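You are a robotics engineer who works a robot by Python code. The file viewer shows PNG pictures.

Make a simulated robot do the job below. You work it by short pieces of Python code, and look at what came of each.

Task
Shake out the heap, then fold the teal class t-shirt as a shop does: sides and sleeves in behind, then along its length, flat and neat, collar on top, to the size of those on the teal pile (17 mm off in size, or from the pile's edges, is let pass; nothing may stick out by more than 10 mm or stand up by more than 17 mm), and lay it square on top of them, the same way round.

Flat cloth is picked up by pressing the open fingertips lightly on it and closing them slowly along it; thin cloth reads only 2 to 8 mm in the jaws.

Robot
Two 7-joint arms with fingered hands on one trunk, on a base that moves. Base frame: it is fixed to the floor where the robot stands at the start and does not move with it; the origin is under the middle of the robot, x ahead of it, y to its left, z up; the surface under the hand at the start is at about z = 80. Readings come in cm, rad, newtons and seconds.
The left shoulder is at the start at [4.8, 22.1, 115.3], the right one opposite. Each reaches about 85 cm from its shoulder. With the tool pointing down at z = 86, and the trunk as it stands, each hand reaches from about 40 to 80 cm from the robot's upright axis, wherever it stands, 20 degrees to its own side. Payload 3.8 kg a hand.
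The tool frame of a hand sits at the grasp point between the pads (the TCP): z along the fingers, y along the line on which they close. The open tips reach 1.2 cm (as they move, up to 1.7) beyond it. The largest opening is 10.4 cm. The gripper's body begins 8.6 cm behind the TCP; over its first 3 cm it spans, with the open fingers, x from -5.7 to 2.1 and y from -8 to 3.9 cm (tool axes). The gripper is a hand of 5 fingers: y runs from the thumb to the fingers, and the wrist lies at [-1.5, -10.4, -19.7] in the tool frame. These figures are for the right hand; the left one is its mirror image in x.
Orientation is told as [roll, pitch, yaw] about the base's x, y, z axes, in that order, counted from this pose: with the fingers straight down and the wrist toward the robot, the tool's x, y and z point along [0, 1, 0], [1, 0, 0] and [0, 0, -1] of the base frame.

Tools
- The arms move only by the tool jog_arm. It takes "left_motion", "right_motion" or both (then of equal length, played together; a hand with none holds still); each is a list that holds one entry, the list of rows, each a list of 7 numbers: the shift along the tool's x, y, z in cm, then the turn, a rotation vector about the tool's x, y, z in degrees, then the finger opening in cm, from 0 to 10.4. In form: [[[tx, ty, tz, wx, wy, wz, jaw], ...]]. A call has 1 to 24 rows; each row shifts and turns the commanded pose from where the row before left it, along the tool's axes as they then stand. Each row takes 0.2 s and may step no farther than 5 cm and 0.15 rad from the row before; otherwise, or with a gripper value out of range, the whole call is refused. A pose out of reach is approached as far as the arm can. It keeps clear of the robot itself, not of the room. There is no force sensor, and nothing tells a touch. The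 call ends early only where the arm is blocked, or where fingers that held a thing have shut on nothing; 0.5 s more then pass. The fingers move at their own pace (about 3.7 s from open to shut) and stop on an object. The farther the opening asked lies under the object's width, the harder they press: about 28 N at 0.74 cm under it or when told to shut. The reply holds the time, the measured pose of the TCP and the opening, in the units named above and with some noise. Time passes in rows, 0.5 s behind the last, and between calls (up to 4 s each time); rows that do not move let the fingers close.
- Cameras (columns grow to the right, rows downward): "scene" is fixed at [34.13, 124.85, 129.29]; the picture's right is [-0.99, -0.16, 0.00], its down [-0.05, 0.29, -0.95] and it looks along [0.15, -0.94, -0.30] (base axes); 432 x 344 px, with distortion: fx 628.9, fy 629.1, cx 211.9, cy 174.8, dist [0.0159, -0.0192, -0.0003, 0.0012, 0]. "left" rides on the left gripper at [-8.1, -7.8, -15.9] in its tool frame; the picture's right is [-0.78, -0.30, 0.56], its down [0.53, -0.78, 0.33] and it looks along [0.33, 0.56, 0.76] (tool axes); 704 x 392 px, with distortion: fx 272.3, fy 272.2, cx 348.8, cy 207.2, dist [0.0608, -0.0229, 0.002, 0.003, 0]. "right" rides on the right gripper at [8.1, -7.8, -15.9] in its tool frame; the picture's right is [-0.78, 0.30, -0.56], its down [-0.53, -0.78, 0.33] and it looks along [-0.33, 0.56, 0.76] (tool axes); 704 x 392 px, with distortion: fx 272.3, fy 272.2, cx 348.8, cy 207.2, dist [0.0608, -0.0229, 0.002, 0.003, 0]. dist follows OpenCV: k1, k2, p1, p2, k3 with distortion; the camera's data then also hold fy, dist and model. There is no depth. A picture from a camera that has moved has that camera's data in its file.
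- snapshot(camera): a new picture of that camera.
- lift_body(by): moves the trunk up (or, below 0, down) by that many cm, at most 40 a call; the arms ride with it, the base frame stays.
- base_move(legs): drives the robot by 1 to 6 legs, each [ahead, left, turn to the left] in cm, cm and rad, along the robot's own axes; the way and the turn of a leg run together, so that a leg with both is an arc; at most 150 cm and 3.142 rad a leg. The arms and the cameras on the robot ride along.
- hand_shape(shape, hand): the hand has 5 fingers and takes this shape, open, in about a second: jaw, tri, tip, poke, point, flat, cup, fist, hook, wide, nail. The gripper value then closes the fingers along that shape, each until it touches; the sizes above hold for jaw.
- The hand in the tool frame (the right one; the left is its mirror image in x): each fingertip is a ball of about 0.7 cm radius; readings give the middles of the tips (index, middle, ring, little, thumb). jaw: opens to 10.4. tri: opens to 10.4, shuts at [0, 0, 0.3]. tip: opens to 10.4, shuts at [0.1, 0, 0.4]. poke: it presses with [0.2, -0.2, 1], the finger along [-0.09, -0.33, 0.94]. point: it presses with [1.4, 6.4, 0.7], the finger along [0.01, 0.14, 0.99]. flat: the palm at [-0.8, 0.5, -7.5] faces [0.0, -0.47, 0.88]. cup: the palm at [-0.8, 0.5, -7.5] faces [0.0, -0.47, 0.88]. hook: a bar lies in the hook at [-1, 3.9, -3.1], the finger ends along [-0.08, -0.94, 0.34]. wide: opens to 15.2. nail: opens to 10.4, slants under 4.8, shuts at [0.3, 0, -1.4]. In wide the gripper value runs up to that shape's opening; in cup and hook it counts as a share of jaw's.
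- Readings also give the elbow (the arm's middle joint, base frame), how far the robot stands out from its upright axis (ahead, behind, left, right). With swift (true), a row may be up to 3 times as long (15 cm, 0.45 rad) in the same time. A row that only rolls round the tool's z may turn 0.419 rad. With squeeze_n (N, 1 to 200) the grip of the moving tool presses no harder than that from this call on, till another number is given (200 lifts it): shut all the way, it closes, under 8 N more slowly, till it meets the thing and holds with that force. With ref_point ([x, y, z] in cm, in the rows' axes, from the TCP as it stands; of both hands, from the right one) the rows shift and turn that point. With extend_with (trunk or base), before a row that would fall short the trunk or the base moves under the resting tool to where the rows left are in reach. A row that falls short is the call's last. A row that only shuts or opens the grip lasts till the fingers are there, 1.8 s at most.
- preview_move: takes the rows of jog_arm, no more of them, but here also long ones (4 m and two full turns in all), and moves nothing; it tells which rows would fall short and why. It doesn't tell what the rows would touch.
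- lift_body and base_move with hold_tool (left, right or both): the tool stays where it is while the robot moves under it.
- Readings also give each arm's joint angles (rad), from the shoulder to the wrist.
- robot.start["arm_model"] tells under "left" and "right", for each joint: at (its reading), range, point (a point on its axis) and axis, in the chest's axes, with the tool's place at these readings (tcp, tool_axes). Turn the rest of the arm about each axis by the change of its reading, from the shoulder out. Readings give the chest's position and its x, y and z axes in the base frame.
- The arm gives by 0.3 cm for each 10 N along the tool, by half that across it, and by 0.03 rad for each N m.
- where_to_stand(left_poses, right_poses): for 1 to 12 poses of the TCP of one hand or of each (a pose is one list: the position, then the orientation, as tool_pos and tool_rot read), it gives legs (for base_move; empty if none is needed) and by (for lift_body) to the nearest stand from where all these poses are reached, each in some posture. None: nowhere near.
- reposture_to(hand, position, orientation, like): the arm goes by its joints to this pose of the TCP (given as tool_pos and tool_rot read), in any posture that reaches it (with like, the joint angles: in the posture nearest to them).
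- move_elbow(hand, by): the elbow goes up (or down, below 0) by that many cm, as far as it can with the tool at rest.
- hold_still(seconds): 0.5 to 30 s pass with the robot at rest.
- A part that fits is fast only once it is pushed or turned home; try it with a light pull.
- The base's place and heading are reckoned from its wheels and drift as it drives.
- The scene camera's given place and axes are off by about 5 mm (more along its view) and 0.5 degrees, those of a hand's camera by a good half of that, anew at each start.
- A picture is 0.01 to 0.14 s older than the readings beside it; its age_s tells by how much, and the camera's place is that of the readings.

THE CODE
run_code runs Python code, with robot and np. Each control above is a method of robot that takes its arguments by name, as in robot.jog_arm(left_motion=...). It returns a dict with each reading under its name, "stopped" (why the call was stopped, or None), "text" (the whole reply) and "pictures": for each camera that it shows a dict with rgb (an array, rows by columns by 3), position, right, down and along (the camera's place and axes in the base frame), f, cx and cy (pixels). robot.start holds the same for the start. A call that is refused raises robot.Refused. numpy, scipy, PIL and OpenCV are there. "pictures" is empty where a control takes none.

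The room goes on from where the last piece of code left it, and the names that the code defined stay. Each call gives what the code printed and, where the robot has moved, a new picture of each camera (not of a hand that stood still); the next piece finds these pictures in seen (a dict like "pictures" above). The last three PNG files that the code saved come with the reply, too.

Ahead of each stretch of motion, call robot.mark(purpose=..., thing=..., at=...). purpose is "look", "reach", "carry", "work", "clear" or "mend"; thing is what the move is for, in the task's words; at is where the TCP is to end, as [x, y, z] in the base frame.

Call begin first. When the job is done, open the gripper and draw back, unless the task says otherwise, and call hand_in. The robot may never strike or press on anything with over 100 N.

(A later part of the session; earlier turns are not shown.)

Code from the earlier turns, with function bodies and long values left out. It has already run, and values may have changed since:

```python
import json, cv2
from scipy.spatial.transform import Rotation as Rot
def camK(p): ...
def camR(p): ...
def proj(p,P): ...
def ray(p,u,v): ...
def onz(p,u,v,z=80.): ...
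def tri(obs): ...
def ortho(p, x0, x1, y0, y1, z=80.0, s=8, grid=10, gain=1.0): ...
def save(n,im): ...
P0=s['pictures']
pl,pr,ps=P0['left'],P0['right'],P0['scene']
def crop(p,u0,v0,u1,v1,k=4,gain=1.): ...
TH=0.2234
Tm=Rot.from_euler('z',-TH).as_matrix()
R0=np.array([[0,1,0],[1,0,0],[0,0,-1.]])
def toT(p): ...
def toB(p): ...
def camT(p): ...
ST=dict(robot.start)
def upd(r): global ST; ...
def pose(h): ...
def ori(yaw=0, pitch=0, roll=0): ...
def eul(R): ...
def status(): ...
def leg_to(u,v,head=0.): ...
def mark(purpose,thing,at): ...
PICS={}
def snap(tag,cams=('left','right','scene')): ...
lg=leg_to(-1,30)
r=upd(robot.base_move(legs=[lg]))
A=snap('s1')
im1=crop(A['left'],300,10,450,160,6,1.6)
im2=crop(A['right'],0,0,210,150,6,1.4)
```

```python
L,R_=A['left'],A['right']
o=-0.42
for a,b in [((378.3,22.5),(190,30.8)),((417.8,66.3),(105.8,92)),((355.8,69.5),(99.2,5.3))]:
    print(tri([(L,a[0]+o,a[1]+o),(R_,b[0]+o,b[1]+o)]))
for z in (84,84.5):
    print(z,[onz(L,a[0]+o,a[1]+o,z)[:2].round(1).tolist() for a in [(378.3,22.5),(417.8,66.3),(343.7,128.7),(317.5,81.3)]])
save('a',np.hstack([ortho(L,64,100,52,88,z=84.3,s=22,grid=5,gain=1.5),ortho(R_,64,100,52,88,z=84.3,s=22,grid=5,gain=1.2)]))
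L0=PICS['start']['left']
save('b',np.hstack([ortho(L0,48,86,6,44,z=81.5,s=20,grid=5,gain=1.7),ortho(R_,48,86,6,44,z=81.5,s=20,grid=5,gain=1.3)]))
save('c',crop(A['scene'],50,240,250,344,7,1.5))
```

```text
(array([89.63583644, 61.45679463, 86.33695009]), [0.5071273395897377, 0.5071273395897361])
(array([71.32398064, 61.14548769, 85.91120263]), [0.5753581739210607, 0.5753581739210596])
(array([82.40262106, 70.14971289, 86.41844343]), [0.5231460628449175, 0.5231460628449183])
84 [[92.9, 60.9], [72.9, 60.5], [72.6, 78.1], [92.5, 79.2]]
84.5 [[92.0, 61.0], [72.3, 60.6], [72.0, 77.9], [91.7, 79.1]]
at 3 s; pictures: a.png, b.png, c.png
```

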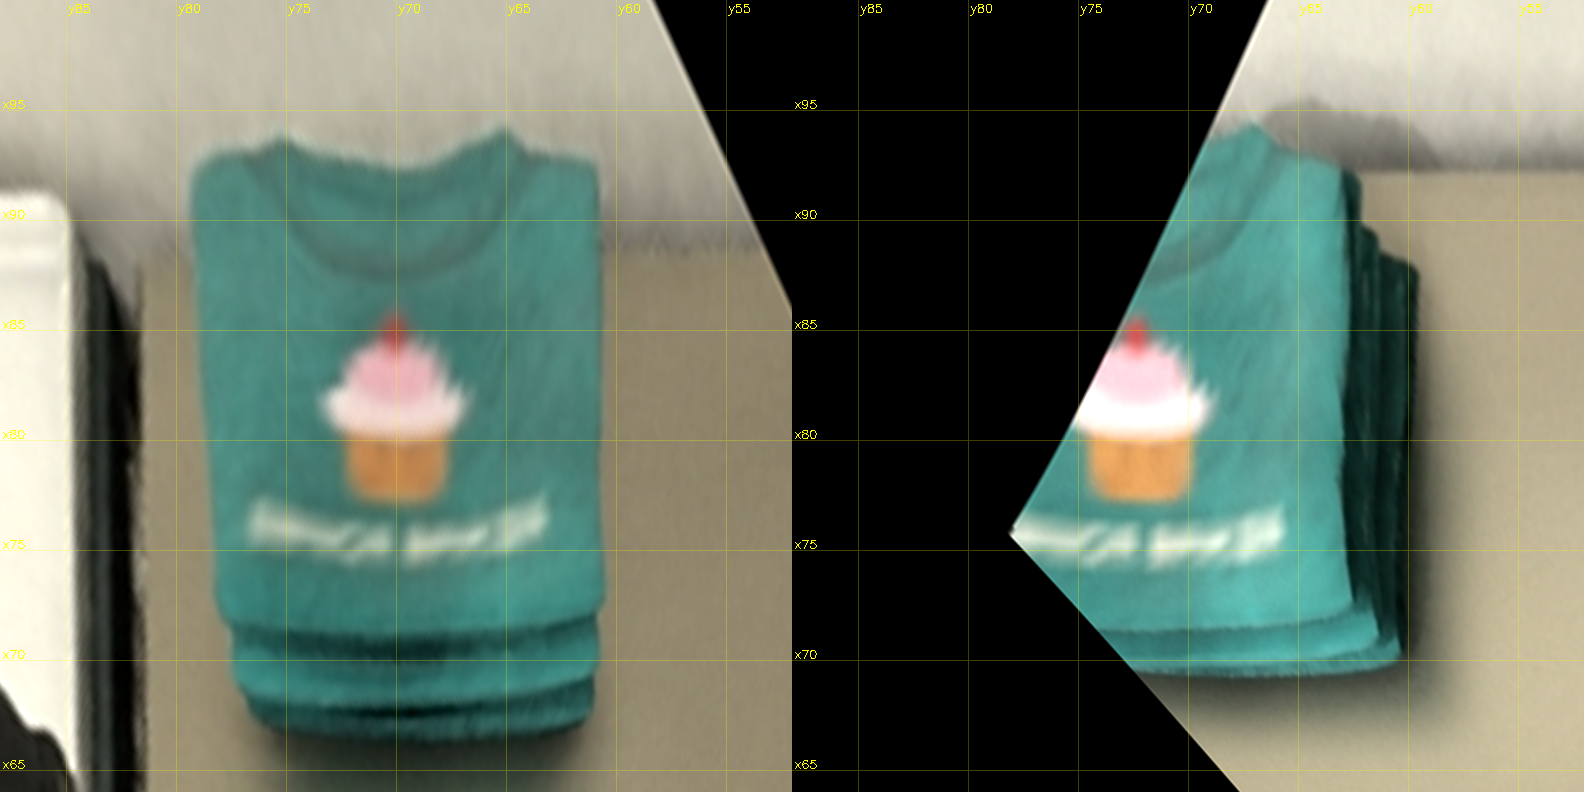

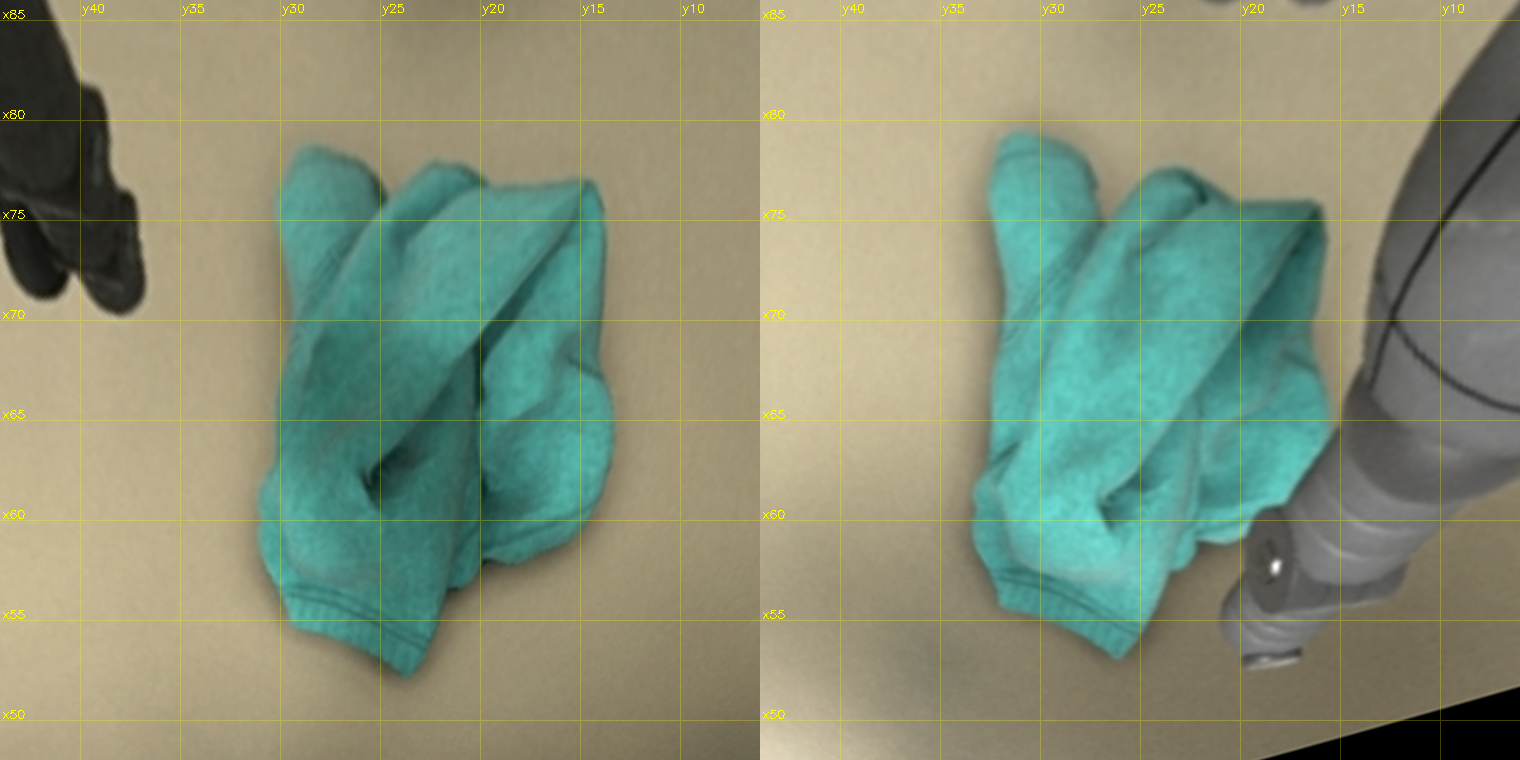

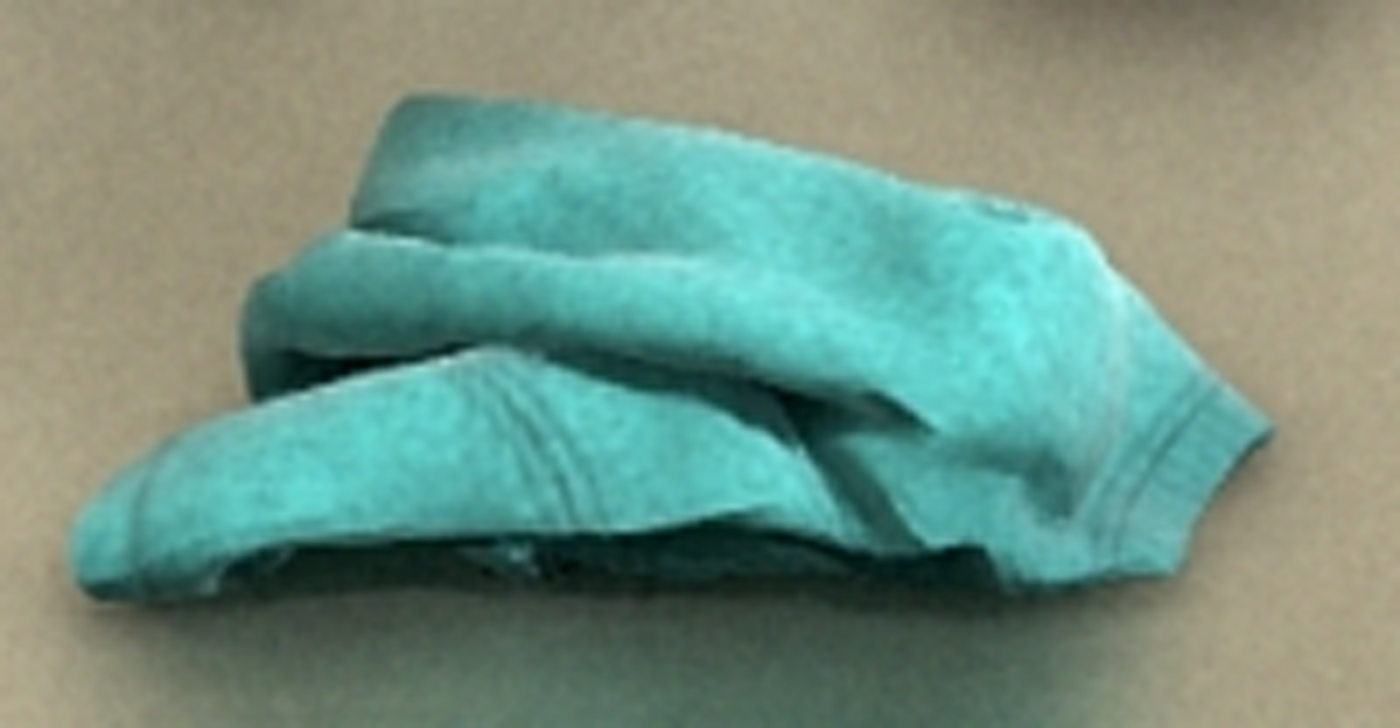

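```python
def bpose(p,R):
    return [float(x) for x in toB(p)]+[float(x) for x in Rot.from_matrix(Tm.T@R@R0.T).as_euler('xyz')]
def wts(l=None,r=None):
    kw={}
    if l: kw['left_poses']=[bpose(*x) for x in l]
    if r: kw['right_poses']=[bpose(*x) for x in r]
    try:
        return robot.where_to_stand(**kw)['text']
    except robot.Refused as e: return 'REF '+str(e)
for u,pit in [(72,0),(80,0),(90,0),(80,-30),(90,-30),(90,-60)]:
    print(u,pit,wts([([u,77,88],ori(0,pit))],[([u,63,88],ori(0,pit))]))
for u in (45,55,65,70,75,80,85):
    print(u,wts([([u,42,81.5],ori(0,0))],[([u,18,81.5],ori(0,0))]))
print(ori(0,-30))
save('a',crop(A['left'],380,160,704,392,4,1.5))
```

```text
72 0 legs: [[7.5, 30.0, 0.0]]
by: -20.0
80 0 legs: [[7.5, 37.5, 0.0]]
by: -20.0
90 0 legs: None
by: None
80 -30 legs: [[7.5, 15.0, 0.0], [0.0, 0.0, 0.262]]
by: -20.0
90 -30 legs: [[7.5, 37.5, 0.0]]
by: -20.0
90 -60 legs: [[7.5, 37.5, 0.0]]
by: -20.0
45 legs: []
by: 0.0
55 legs: []
by: 0.0
65 legs: []
by: -10.0
70 legs: []
by: -20.0
75 legs: [[7.5, 0.0, 0.0]]
by: -10.0
80 legs: [[7.5, 0.0, 0.0]]
by: -20.0
85 legs: [[7.5, 0.0, 0.0]]
by: -20.0
[[ 0.         0.8660254  0.5      ]
 [ 1.         0.         0.       ]
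 [ 0.         0.5       -0.8660254]]
at 3 s; pictures: scene, a.png
```

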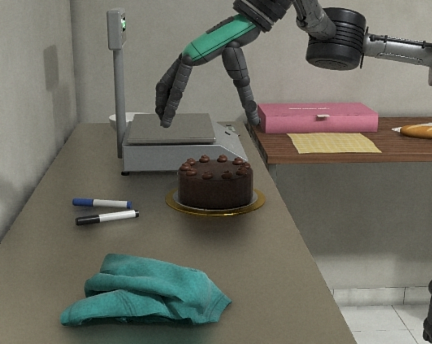

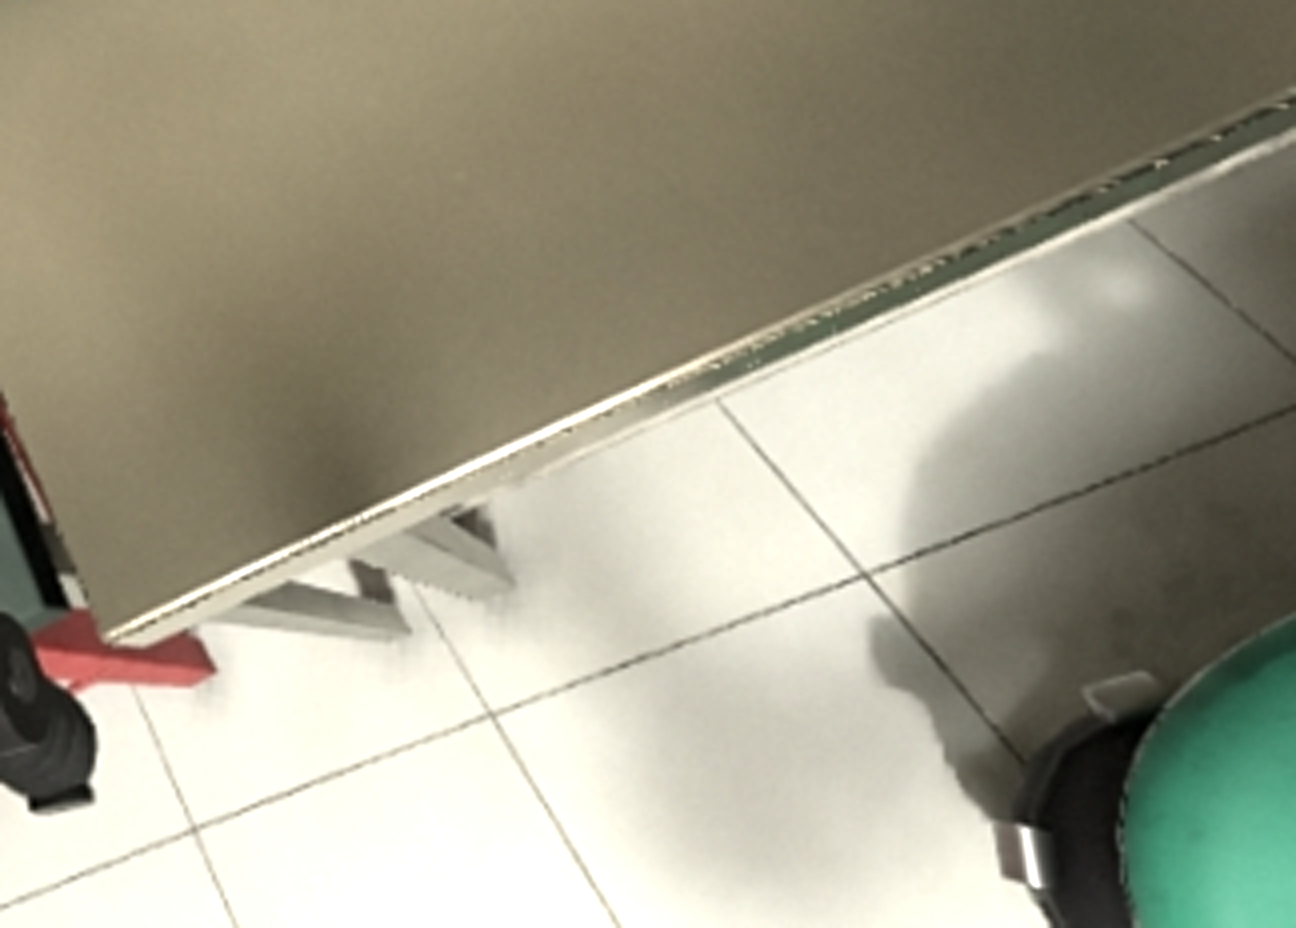

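```python
from scipy.spatial.transform import Slerp
from scipy.optimize import least_squares
AM=robot.start['arm_model']
def fk(h,q,full=False):
    m=AM[h]; R=np.eye(3); t=np.zeros(3); pts=[]
    for i in range(7):
        a=np.array(m['axis'][i]);a/=np.linalg.norm(a);p=np.array(m['point'][i])
        pts.append(R@p+t)
        Ri=Rot.from_rotvec(a*(q[i]-m['at'][i])).as_matrix()
        t=R@(p-Ri@p)+t; R=R@Ri
    P=R@np.array(m['tcp'])+t; Q=R@np.array(m['tool_axes']).T
    return (P,Q,np.array(pts)) if full else (P,Q)
def chest():
    return toT(ST['chest position']), Tm@np.array(ST['chest axes']).T
for h in('left','right'):
    c,Rc=chest();P,Q,pts=fk(h,ST[h+'_joint angles'],True);print((Rc@P+c).round(1),pose(h)[0].round(1),(pts@Rc.T+c).round(1).tolist())
for un,uf in [(42,83),(45,85),(48,85),(45,80),(42,78)]:
    print(un,uf,wts([([un,40,81.5],ori(-30,0)),([uf,40,81.5],ori(-30,-10))],[([un,16,81.5],ori(30,0)),([uf,16,81.5],ori(30,-10))]).replace('\n',' '))
print(robot.preview_move(left_motion=[[[-25,25,5,0,0,60,6]]]))
print(onz(A['left'],635,372,15),onz(A['left'],635,372,25),onz(A['left'],506,306,0),onz(A['left'],482,318,0),onz(A['left'],434,327,0))
```

```text
[ 36.3  75.1 104.4] [ 36.3  75.2 104.4] [[4.0, 45.5, 115.4], [4.0, 52.4, 115.4], [2.4, 59.8, 111.0], [1.2, 78.5, 102.2], [9.7, 79.8, 108.9], [25.7, 76.7, 124.1], [29.1, 76.7, 119.7]]
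[ 56.6  32.1 111.5] [ 56.6  32.1 111.5] [[4.3, 15.1, 115.3], [4.4, 8.2, 115.3], [12.7, 5.8, 116.2], [32.9, 2.8, 119.2], [39.1, 10.9, 123.2], [46.2, 30.4, 131.3], [49.5, 30.5, 126.9]]
42 83 legs: None by: None
45 85 legs: None by: None
48 85 legs: None by: None
45 80 legs: [] by: -20.0
42 78 legs: [[7.5, 0.0, 0.0]] by: 0.0
{'stopped': None, 'text': 'every row is in reach\nleft fingertips at the last pose, as now bent (base frame): [[52.2, 58.1, 99.4], [53.5, 59.1, 99.3], [54.8, 60.2, 99.7], [55.7, 61.5, 101.6], [44.7, 67.0, 99.4]]', 'every row is in reach': '', 'left fingertips at the last pose, as now bent (base frame)': [[52.2, 58.1, 99.4], [53.5, 59.1, 99.3], [54.8, 60.2, 99.7], [55.7, 61.5, 101.6], [44.7, 67.0, 99.4]], 'pictures': {}}
[15.98319495 57.4644547  15.        ] [17.16375891 58.37655533 25.        ] [40.74346613 75.66909827  0.        ] [40.07994869 85.17455732  0.        ] [ 43.48256187 103.4682382    0.        ]
at 3 s; pictures: scene
```

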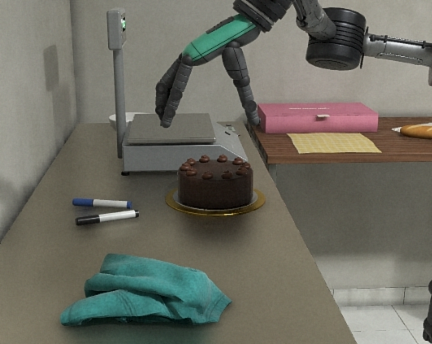

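```python
mark('reach','heap',[42.5,72.5,94.4])
r=upd(robot.base_move(legs=[leg_to(5,28)])); status(); print(r['stands out'])
r=upd(robot.lift_body(by=-10)); status(); print(r['stands out'],r['chest axes'],r['trunk travel left (down, up)'])
```

```text
left [ 42.87  72.47 104.33] rpy [-0.3 -0.2 -0.2] open 10.37 elbow [  8.  76. 102.] q [-0.18, 1.014, 0.949, 2.192, 1.279, -1.676, 0.147]
right [ 62.97  29.26 111.39] rpy [ 0.1  0.1 -0. ] open 10.37 elbow [ 39.   0. 119.] q [1.808, 0.291, -1.239, 1.473, -2.103, 1.66, -2.07]
base [ 5.6 28. ] 0.003 chest [  6.5  27.9 115.9] t 4.2 stopped None
[65.0, 35.0, 55.0, 35.0]
left [42.57 72.55 94.52] rpy [-0.2 -0.6 -0.2] open 10.37 elbow [13. 74. 87.] q [0.108, 0.881, 1.005, 2.269, 1.258, -1.894, 0.089]
right [ 62.66  29.33 101.61] rpy [ 0.1 -0.1  0.1] open 10.37 elbow [ 42.  -2. 111.] q [2.075, 0.361, -1.342, 1.616, -1.957, 1.655, -1.946]
base [ 5.6 28. ] 0.004 chest [ 10.3  27.9 105.1] t 6.1 stopped None
[65.0, 35.0, 53.0, 36.0] [[0.9382, 0.2158, -0.2705], [-0.2242, 0.9746, 0.0], [0.2636, 0.0606, 0.9627]] [-13.1, 32.5]
at 6 s; pictures: scene, right, left
```

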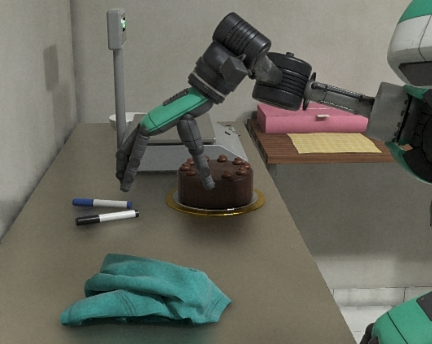

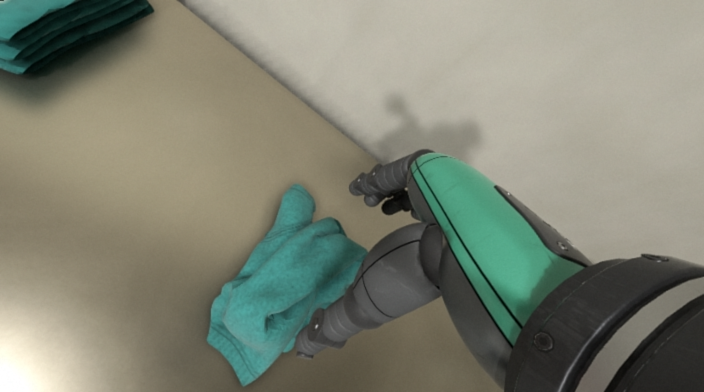

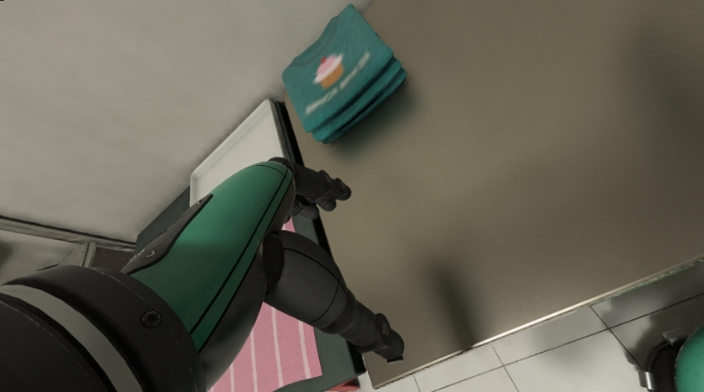

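```python
CMD={}
def sync(h=None):
    for k in ([h] if h else ('left','right')):
        p,R=pose(k); CMD[k]=(p,R,CMD[k][2] if k in CMD else 10.4)
sync()
def interp(a,b,n):
    sl=Slerp([0,1],Rot.from_matrix([a[1],b[1]]))
    return [(a[0]+(b[0]-a[0])*t,sl(t).as_matrix(),a[2]+(b[2]-a[2])*t) for t in np.arange(1,n+1)/n]
def fill(prev,w):
    if w is None: return prev
    p,R,j=(list(w)+[None,None])[:3]
    return (prev[0] if p is None else np.array(p,float),prev[1] if R is None else R,prev[2] if j is None else j)
def plan(left=None,right=None,step=4.,rstep=.13,n=None):
    W={h:w for h,w in(('left',left),('right',right)) if w}
    m=max(len(w) for w in W.values()); cur={h:CMD[h] for h in W}; out={h:[] for h in W}
    for i in range(m):
        nx={h:fill(cur[h],W[h][i] if i<len(W[h]) else None) for h in W}
        st=step[i] if isinstance(step,(list,tuple)) else step
        k=max(1,*[int(np.ceil(max(np.linalg.norm(nx[h][0]-cur[h][0])/st,Rot.from_matrix(cur[h][1].T@nx[h][1]).magnitude()/rstep)-1e-6)) for h in W])
        if n and n[i]: k=max(k,n[i])
        for h in W: out[h]+=interp(cur[h],nx[h],k)
        cur=nx
    return out
def torows(start,path):
    rows=[];p,R=start[0],start[1]
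    for q,Q,j in path:
        rows.append([float(x) for x in R.T@(q-p)]+[float(x) for x in np.degrees(Rot.from_matrix(R.T@Q).as_rotvec())]+[float(np.clip(j,0,10.4))]);p,R=q,Q
    return rows
def prev(pl):
    N=len(next(iter(pl.values()))); idx=list(range(N)) if N<=24 else sorted(set(np.linspace(0,N-1,24).round().astype(int)))
    t=robot.preview_move(**{h+'_motion':[torows(CMD[h],[pl[h][i] for i in idx])] for h in pl})['text']
    ok=t.startswith('every row is in reach')
    print('preview',N,'rows:', 'ok' if ok else t); return ok
def run(pl,check=True,**kw):
    if check and not prev(pl): print('NOT RUN'); return None
    N=len(next(iter(pl.values()))); k=int(np.ceil(N/24)); cuts=np.linspace(0,N,k+1).round().astype(int)
    for a,b in zip(cuts[:-1],cuts[1:]):
        r=upd(robot.jog_arm(**{h+'_motion':[torows(CMD[h],pl[h][a:b])] for h in pl},**kw))
        for h in pl: CMD[h]=pl[h][b-1]
        if r['stopped']:
            print('STOPPED',r['stopped']); 
            for h in pl: sync(h)
            break
    for h in pl:
        p,R=pose(h); print(h,'err',(p-CMD[h][0]).round(2),round(np.degrees(Rot.from_matrix(R.T@CMD[h][1]).magnitude()),1),'tips',ST[h+'_fingertips'])
    status(); return r
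def ik(h,p,R,q0,w=0.3):
    c,Rc=chest(); lo,hi=np.array(AM[h]['range']).T
    def f(q):
        P,Q=fk(h,q); return np.r_[Rc@P+c-p,30*Rot.from_matrix((Rc@Q).T@R).as_rotvec(),w*(q-q0)]
    s_=least_squares(f,np.clip(q0,lo+.021,hi-.021),bounds=(lo+.02,hi-.02)); 
    _,_,pts=fk(h,s_.x,True)
    return s_.x,np.linalg.norm(s_.fun[:6]),pts@Rc.T+c
A=snap('s2')
save('a',crop(A['right'],195,170,385,392,5,1.3))
save('b',ortho(A['right'],48,86,6,44,z=81.5,s=25,grid=5,gain=1.3))
```

```text
at 6 s; pictures: a.png, b.png
```

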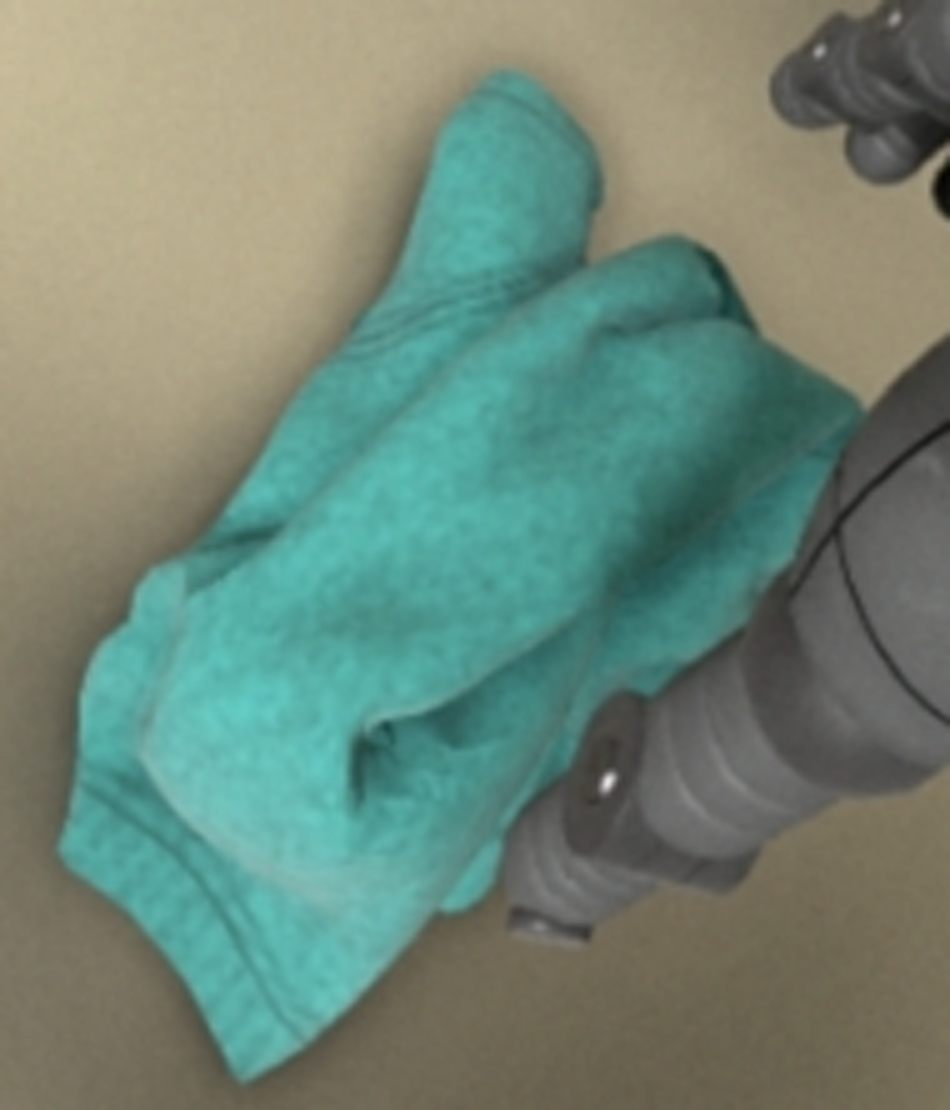

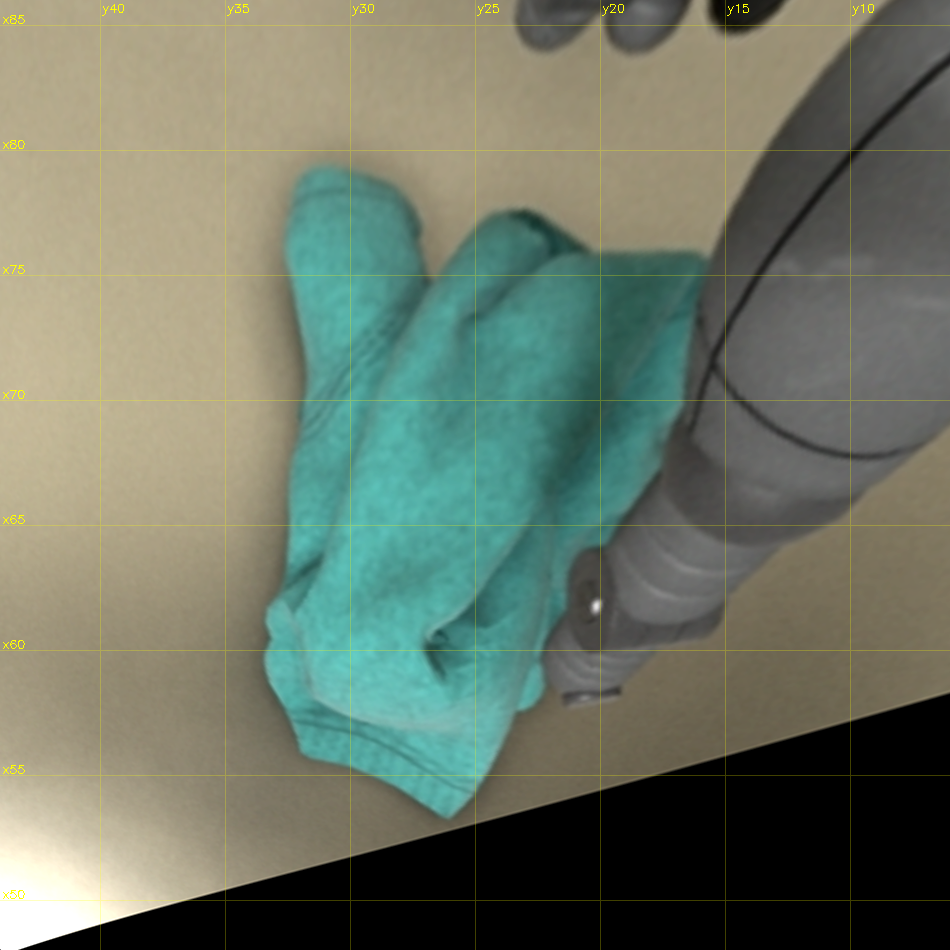

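```python
S=A['scene'];R1=PICS['s1']['right'];R2=A['right']
print(tri([(S,131,315),(R2,262.6,240.6)]))
print(tri([(S,231.4,301.3),(R2,243.4,386)]),tri([(S,217.7,321.6),(R2,206.6,340.5)]))
def sim(pl,every=3):
    for h in pl:
        q=np.array(ST[h+'_joint angles'])
        for i,(p,R,j) in enumerate(pl[h]):
            q,e,pts=ik(h,p,R,q,w=.1)
            if i%every==every-1 or i==len(pl[h])-1: print(h,i,p.round(0),'e%.2f'%e,q.round(2),'elb',pts[3].round(0),'wr',pts[5].round(0))
pl=plan(left=[([67,38,92],ori(-60,-25),4.5)],right=[([53,3,103],ori(35,-10),8)],step=4.5)
sim(pl); prev(pl)
```

```text
(array([67.79947228, 32.11425937, 82.52175919]), [0.19382998526626793, 0.19382998526626521])
(array([52.77880921, 25.79586803, 80.70878444]), [0.45201359886634396, 0.45201359886632886]) (array([55.39006056, 31.79001445, 80.74313878]), [0.4693579858813999, 0.46935798588139915])
left 2 [50. 62. 94.] e0.00 [ 0.24  0.95  0.63  2.28  1.34 -1.6   0.1 ] elb [16. 75. 89.] wr [ 38.  69. 112.]
left 5 [57. 52. 93.] e0.00 [ 0.63  0.93  0.08  2.14  1.34 -1.36 -0.04] elb [23. 74. 89.] wr [ 46.  63. 109.]
left 8 [65. 41. 92.] e0.00 [ 0.95  0.63 -0.27  1.84  1.33 -1.29 -0.36] elb [31. 67. 87.] wr [ 56.  56. 106.]
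left 9 [67. 38. 92.] e0.00 [ 1.03  0.53 -0.33  1.69  1.35 -1.27 -0.5 ] elb [34. 64. 87.] wr [ 59.  54. 105.]
right 2 [ 60.  21. 102.] e0.00 [ 2.02  0.71 -1.26  1.92 -1.89  1.55 -2.13] elb [ 38. -11. 109.] wr [ 49.  18. 121.]
right 5 [ 57.  14. 102.] e0.00 [ 1.95  1.06 -1.15  2.11 -1.73  1.4  -2.43] elb [ 31. -18. 107.] wr [ 46.   7. 121.]
right 8 [ 54.   6. 103.] e0.00 [ 1.89  1.4  -1.07  2.16 -1.45  1.24 -2.87] elb [ 22. -23. 106.] wr [ 43.  -3. 121.]
right 9 [ 53.   3. 103.] e0.36 [ 1.04  1.17 -0.08  2.15 -1.57  1.52 -2.98] elb [ 24. -21.  98.] wr [ 43.  -6. 121.]
preview 10 rows: ok
at 6 s; pictures: scene
```

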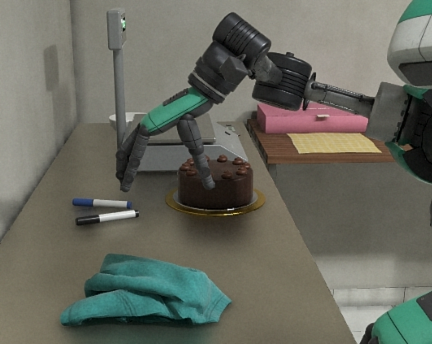

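```python
def ikz(h,p,R,ez,q0=None):
    c,Rc=chest(); lo,hi=np.array(AM[h]['range']).T
    q0=np.array([1.2,.9,-.5,1.7,1.2,-1.3,0.]) if q0 is None else np.array(q0)
    def f(q):
        P,Q,pts=fk(h,q,True); return np.r_[Rc@P+c-p,30*Rot.from_matrix((Rc@Q).T@R).as_rotvec(),.1*((Rc@pts[3]+c)[2]-ez),.05*(q-q0)]
    s_=least_squares(f,np.clip(q0,lo+.021,hi-.021),bounds=(lo+.02,hi-.02))
    _,_,pts=fk(h,s_.x,True)
    return s_.x,np.linalg.norm(s_.fun[:6]),pts@Rc.T+c
def show(h,p,R,ezs=(92,100,108)):
    for ez in ezs:
        q,e,pts=ikz(h,np.array(p,float),R,ez); print(h,p,eul(R).round(0),'e%.2f'%e,q.round(2),'elb',pts[3].round(0),'wr',pts[5].round(0))
show('left',[67,38,92],ori(-60,-25)); show('left',[72,31,83],ori(-60,-25))
show('left',[58,32,128],ori(-30,-30),(100,110,120))
show('right',[54,4,106],ori(35,-15))
def sweep(h,q1):
    c,Rc=chest();q0=np.array(ST[h+'_joint angles']);sx=1 if h=='right' else -1
    for t in np.linspace(0,1,9):
        P,Q,pts=fk(h,q0+(q1-q0)*t,True);P=Rc@P+c;Q=Rc@Q;pts=pts@Rc.T+c
        print(round(t,2),'tcp',P.round(0),'cam',(P+Q@[8.1*sx,-7.8,-15.9]).round(0),'elb',pts[3].round(0),'wr',pts[5].round(0))
qr=ikz('right',np.array([54,4,106.]),ori(35,-15),102)[0]; sweep('right',qr)
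ql=ikz('left',np.array([67,38,92.]),ori(-60,-25),101)[0]; sweep('left',ql)
```

```text
left [67, 38, 92] [  0. -25. -60.] e0.00 [ 1.18  0.75 -0.62  1.69  1.57 -1.05 -0.47] elb [33. 69. 92.] wr [ 59.  54. 105.]
left [67, 38, 92] [  0. -25. -60.] e0.00 [ 1.57  0.96 -1.18  1.69  1.9  -0.75 -0.53] elb [ 33.  72. 100.] wr [ 59.  54. 105.]
left [67, 38, 92] [  0. -25. -60.] e0.00 [ 2.1   0.98 -1.85  1.69  2.37 -0.53 -0.77] elb [ 32.  73. 108.] wr [ 59.  54. 105.]
left [72, 31, 83] [  0. -25. -60.] e0.00 [ 1.29  0.59 -0.96  1.41  1.6  -0.78 -0.6 ] elb [37. 64. 92.] wr [64. 47. 96.]
left [72, 31, 83] [  0. -25. -60.] e0.00 [ 1.67  0.69 -1.54  1.41  2.08 -0.5  -0.73] elb [ 38.  66. 100.] wr [64. 47. 96.]
left [72, 31, 83] [  0. -25. -60.] e0.01 [ 2.02  0.63 -2.05  1.42  2.84 -0.34 -1.2 ] elb [ 39.  65. 107.] wr [64. 47. 96.]
left [58, 32, 128] [ -0. -30. -30.] e0.09 [ 1.85 -0.06 -0.15  1.67  0.54 -1.99  0.2 ] elb [ 43.  48. 107.] wr [ 42.  43. 140.]
left [58, 32, 128] [ -0. -30. -30.] e0.00 [ 1.96  0.27 -0.45  1.66  0.94 -1.77  0.45] elb [ 42.  57. 110.] wr [ 42.  43. 140.]
left [58, 32, 128] [ -0. -30. -30.] e0.00 [ 2.53  0.71 -1.3   1.66  1.56 -1.21  0.63] elb [ 32.  67. 120.] wr [ 42.  43. 140.]
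right [54, 4, 106] [ -0. -15.  35.] e0.00 [ 1.12  0.73  0.08  2.12  1.31 -1.86  0.11] elb [ 32. -14.  92.] wr [ 42.  -6. 122.]
right [54, 4, 106] [ -0. -15.  35.] e0.00 [ 1.17  1.24 -0.19  2.12  1.63 -1.41  0.16] elb [ 24. -22. 100.] wr [ 42.  -6. 122.]
right [54, 4, 106] [ -0. -15.  35.] e0.00 [ 2.73  1.48 -1.89  2.12  1.86 -1.1   0.1 ] elb [ 18. -23. 108.] wr [ 42.  -6. 122.]
0.0 tcp [ 63.  29. 102.] cam [ 55.  37. 118.] elb [ 42.  -2. 111.] wr [ 52.  28. 121.]
0.12 tcp [ 56.  37. 105.] cam [ 55.  33. 124.] elb [ 41.  -5. 109.] wr [ 53.  22. 122.]
0.25 tcp [ 52.  39. 117.] cam [ 59.  24. 128.] elb [ 40.  -9. 106.] wr [ 53.  17. 122.]
0.38 tcp [ 54.  32. 129.] cam [ 62.  15. 126.] elb [ 38. -12. 104.] wr [ 53.  11. 122.]
0.5 tcp [ 61.  21. 136.] cam [ 63.   8. 121.] elb [ 35. -15. 102.] wr [ 52.   6. 121.]
0.62 tcp [ 67.  11. 133.] cam [ 59.   5. 116.] elb [ 32. -17. 101.] wr [ 50.   2. 121.]
0.75 tcp [ 69.   5. 124.] cam [ 52.   5. 114.] elb [ 29. -19. 101.] wr [ 48.  -2. 121.]
0.88 tcp [ 65.   3. 114.] cam [ 45.   5. 116.] elb [ 26. -21. 101.] wr [ 45.  -5. 122.]
1.0 tcp [ 54.   4. 106.] cam [ 40.   4. 119.] elb [ 22. -22. 102.] wr [ 42.  -6. 122.]
0.0 tcp [43. 73. 95.] cam [ 35.  65. 110.] elb [13. 74. 87.] wr [ 32.  74. 114.]
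0.12 tcp [48. 67. 95.] cam [ 37.  62. 110.] elb [17. 74. 87.] wr [ 37.  73. 113.]
0.25 tcp [53. 60. 95.] cam [ 40.  60. 110.] elb [20. 74. 88.] wr [ 42.  70. 112.]
0.38 tcp [56. 53. 96.] cam [ 43.  57. 110.] elb [24. 73. 89.] wr [ 47.  66. 112.]
0.5 tcp [58. 48. 96.] cam [ 45.  53. 109.] elb [26. 73. 91.] wr [ 50.  63. 111.]
0.62 tcp [60. 43. 96.] cam [ 47.  50. 108.] elb [29. 73. 93.] wr [ 53.  59. 110.]
0.75 tcp [62. 39. 95.] cam [ 49.  48. 107.] elb [31. 73. 96.] wr [ 56.  56. 109.]
0.88 tcp [64. 38. 94.] cam [ 51.  46. 105.] elb [32. 73. 98.] wr [ 58.  54. 107.]
1.0 tcp [67. 38. 92.] cam [ 53.  46. 103.] elb [ 32.  73. 101.] wr [ 59.  54. 105.]
at 6 s; pictures: none, as the robot has not moved
```

```python
def repost(h,p,R,q):
    b=bpose(p,R)
    try:
        r=upd(robot.reposture_to(hand=h,position=b[:3],orientation=b[3:],like=[float(x) for x in q])); sync(h); status(); return r
    except robot.Refused as e: print('REFUSED',e)
mark('reach','heap',[54,4,106])
repost('right',[54,4,106],ori(35,-15),qr)
```

```text
left [42.73 72.53 94.35] rpy [-0.3 -0.4 -0.2] open 10.37 elbow [13. 74. 87.] q [0.11, 0.881, 1.005, 2.269, 1.258, -1.895, 0.091]
right [ 54.03   4.02 105.96] rpy [  0. -15.  35.] open 10.37 elbow [ 14. -21. 115.] q [0.56, 1.946, 0.15, 2.121, 2.157, -0.831, -0.051]
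base [ 5.6 28. ] 0.003 chest [ 10.4  27.9 105. ] t 11.5 stopped None
at 11 s; pictures: scene, right
```

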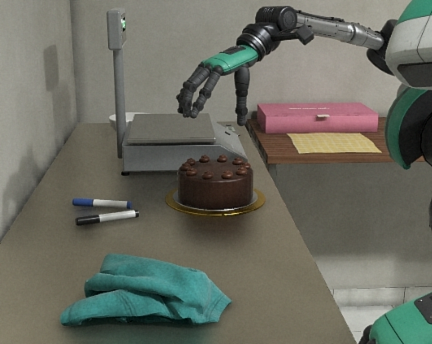

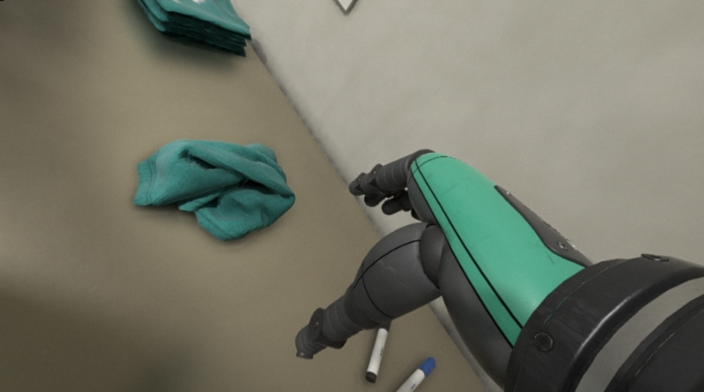

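```python
A=snap('s3',('right',))
save('a',crop(A['right'],120,125,310,255,7,1.5))
mark('reach','heap',[67,39,92])
ql=ikz('left',np.array([67,39,92.]),ori(-60,-25),102)[0]
repost('left',[67,39,92],ori(-60,-25),ql)
A=snap('s4')
save('b',crop(A['left'],300,60,704,392,3,1.7))
```

```text
left [66.97 39.03 92.01] rpy [  0.1 -24.9 -60. ] open 10.37 elbow [ 32.  73. 101.] q [1.639, 0.998, -1.262, 1.698, 1.977, -0.731, -0.572]
right [ 54.05   4.   105.97] rpy [ -0.1 -15.   35.1] open 10.37 elbow [ 14. -21. 115.] q [0.559, 1.946, 0.148, 2.121, 2.157, -0.829, -0.051]
base [ 5.6 28. ] 0.004 chest [ 10.4  27.9 105. ] t 15.3 stopped None
at 15 s; pictures: scene, left, a.png, b.png
```

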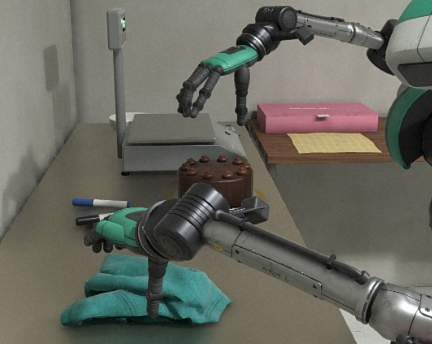

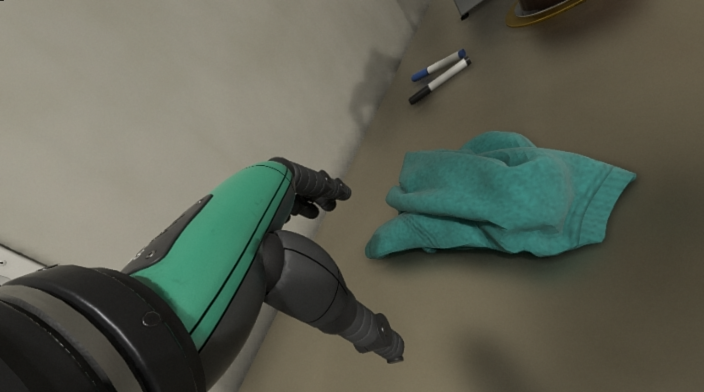

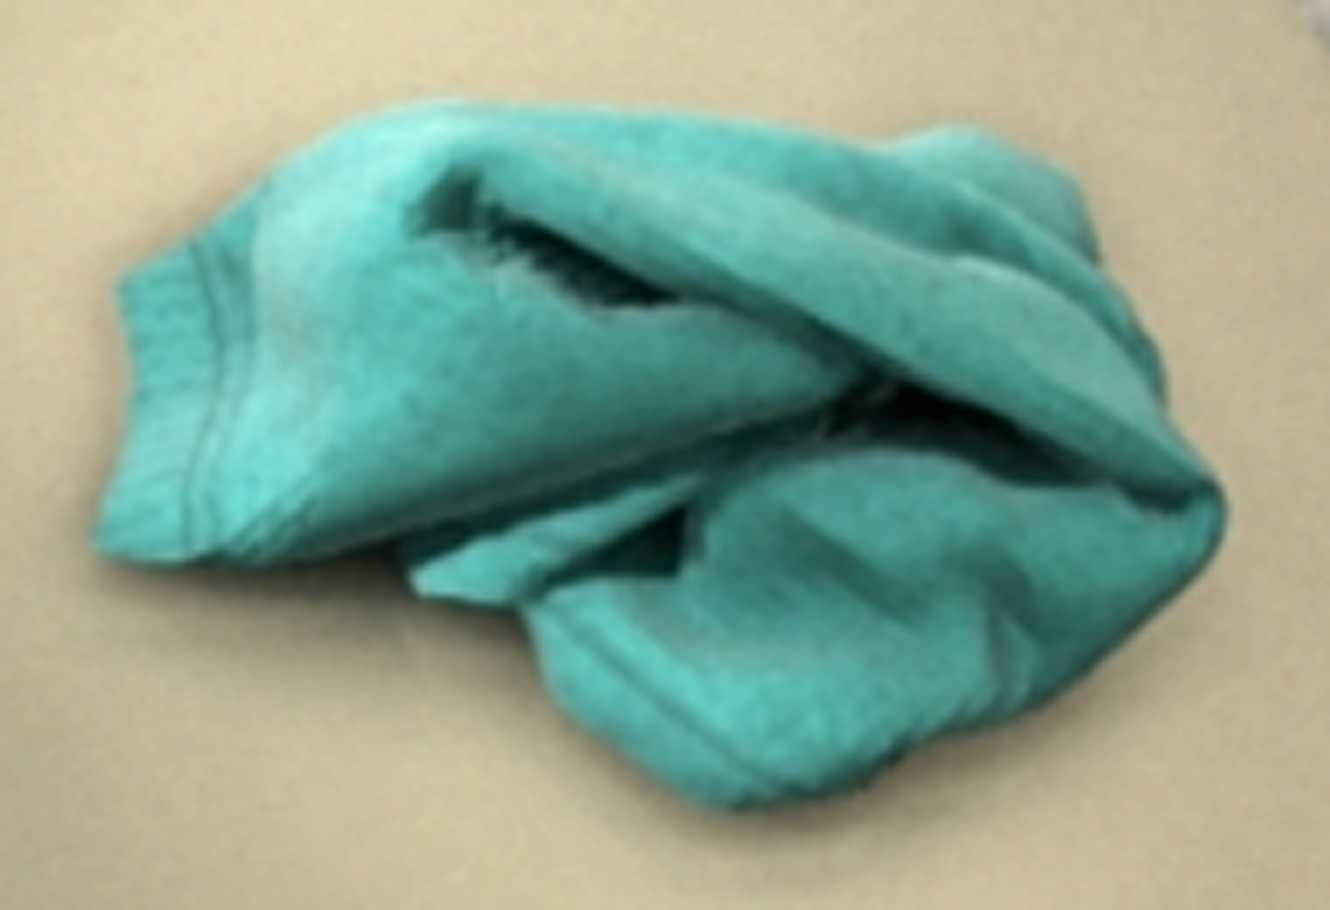

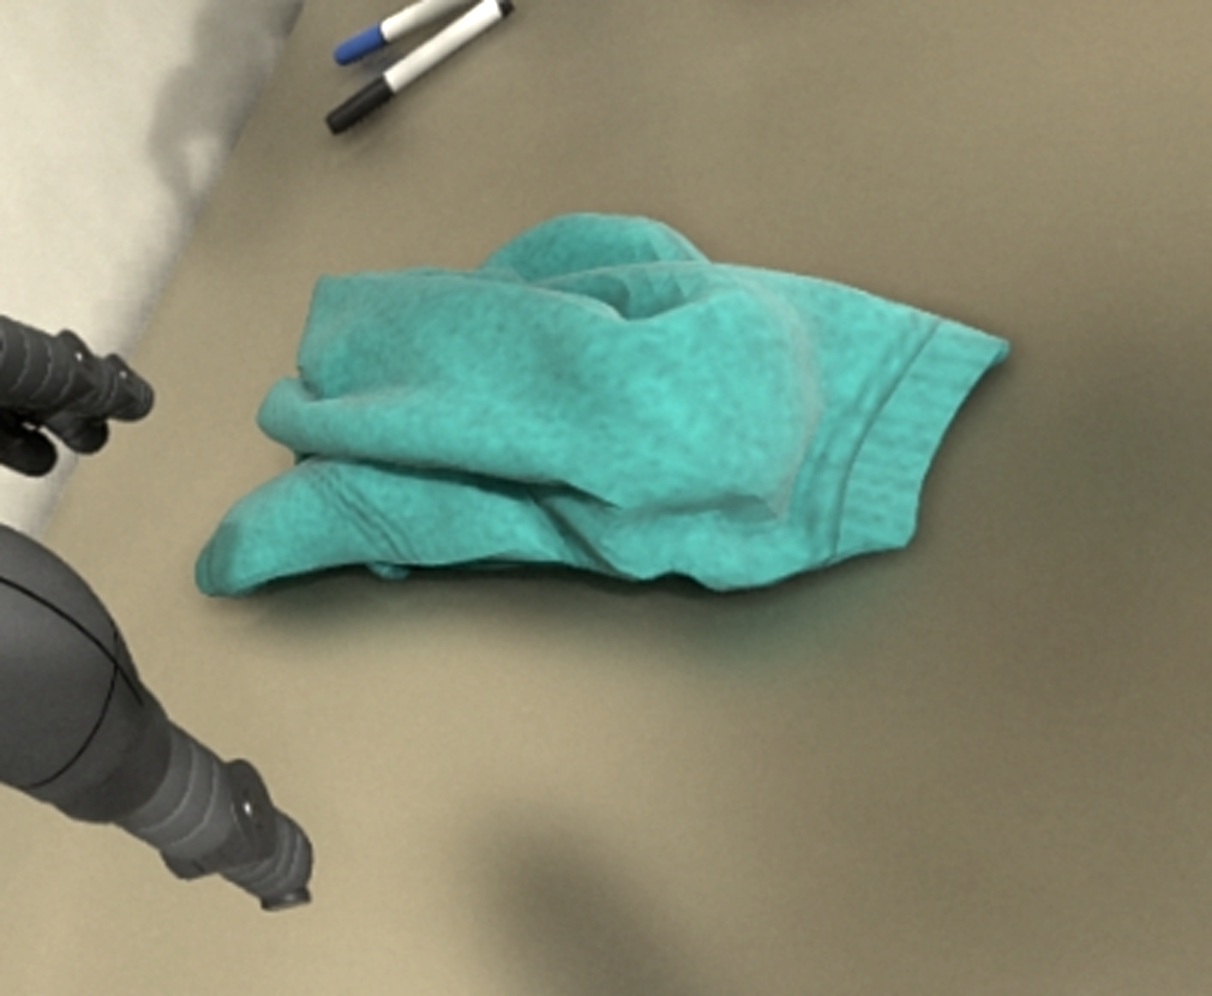

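```python
L=A['left'];R3=PICS['s3']['right'];S=PICS['s2']['scene']
print('armhole',tri([(L,436.3,246.3),(R2,262.6,240.6)]),tri([(L,436.3,246.3),(S,131,315),(R2,262.6,240.6)]))
print('horn',tri([(L,603,241.5),(R2,206.6,340.5),(R3,136.6,165.8)]))
print('tip',tri([(L,636.5,175.5),(R2,243.4,386),(R3,133,202.5)]))
print('peek',tri([(L,430,251),(S,125,320)]))
print('sleeve end',tri([(L,366,254),(R2,295,184)]))
save('a',crop(L,350,190,550,290,8,1.8))
save('b',crop(S,55,280,205,335,10,2.))
print(proj(L,[[u,32,82.5] for u in (60,64,68,72,76)]).round(0))
```

```text
armhole (array([67.46750658, 31.93538183, 82.79582115]), [0.4535479020344287, 0.4535479020344366]) (array([67.65571463, 31.80613429, 82.37096973]), [0.47363218249081146, 0.09765603328675426, 0.46350069929416876])
horn (array([55.53863639, 31.40979016, 80.82064966]), [0.37748786384933736, 0.464092849922447, 0.15068326049864392])
tip (array([52.97722973, 25.61233326, 80.97436538]), [0.26162108710934173, 0.3394775321614964, 0.13008082389169845])
peek (array([68.64370172, 31.2428964 , 81.19728038]), [0.06338994225905822, 0.06338994225905688])
sleeve end (array([78.11733118, 31.59839984, 81.86641248]), [0.5804063585365894, 0.5804063585365792])
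[[518. 244.]
 [468. 247.]
 [428. 250.]
 [396. 252.]
 [370. 254.]]
at 15 s; pictures: a.png, b.png
```

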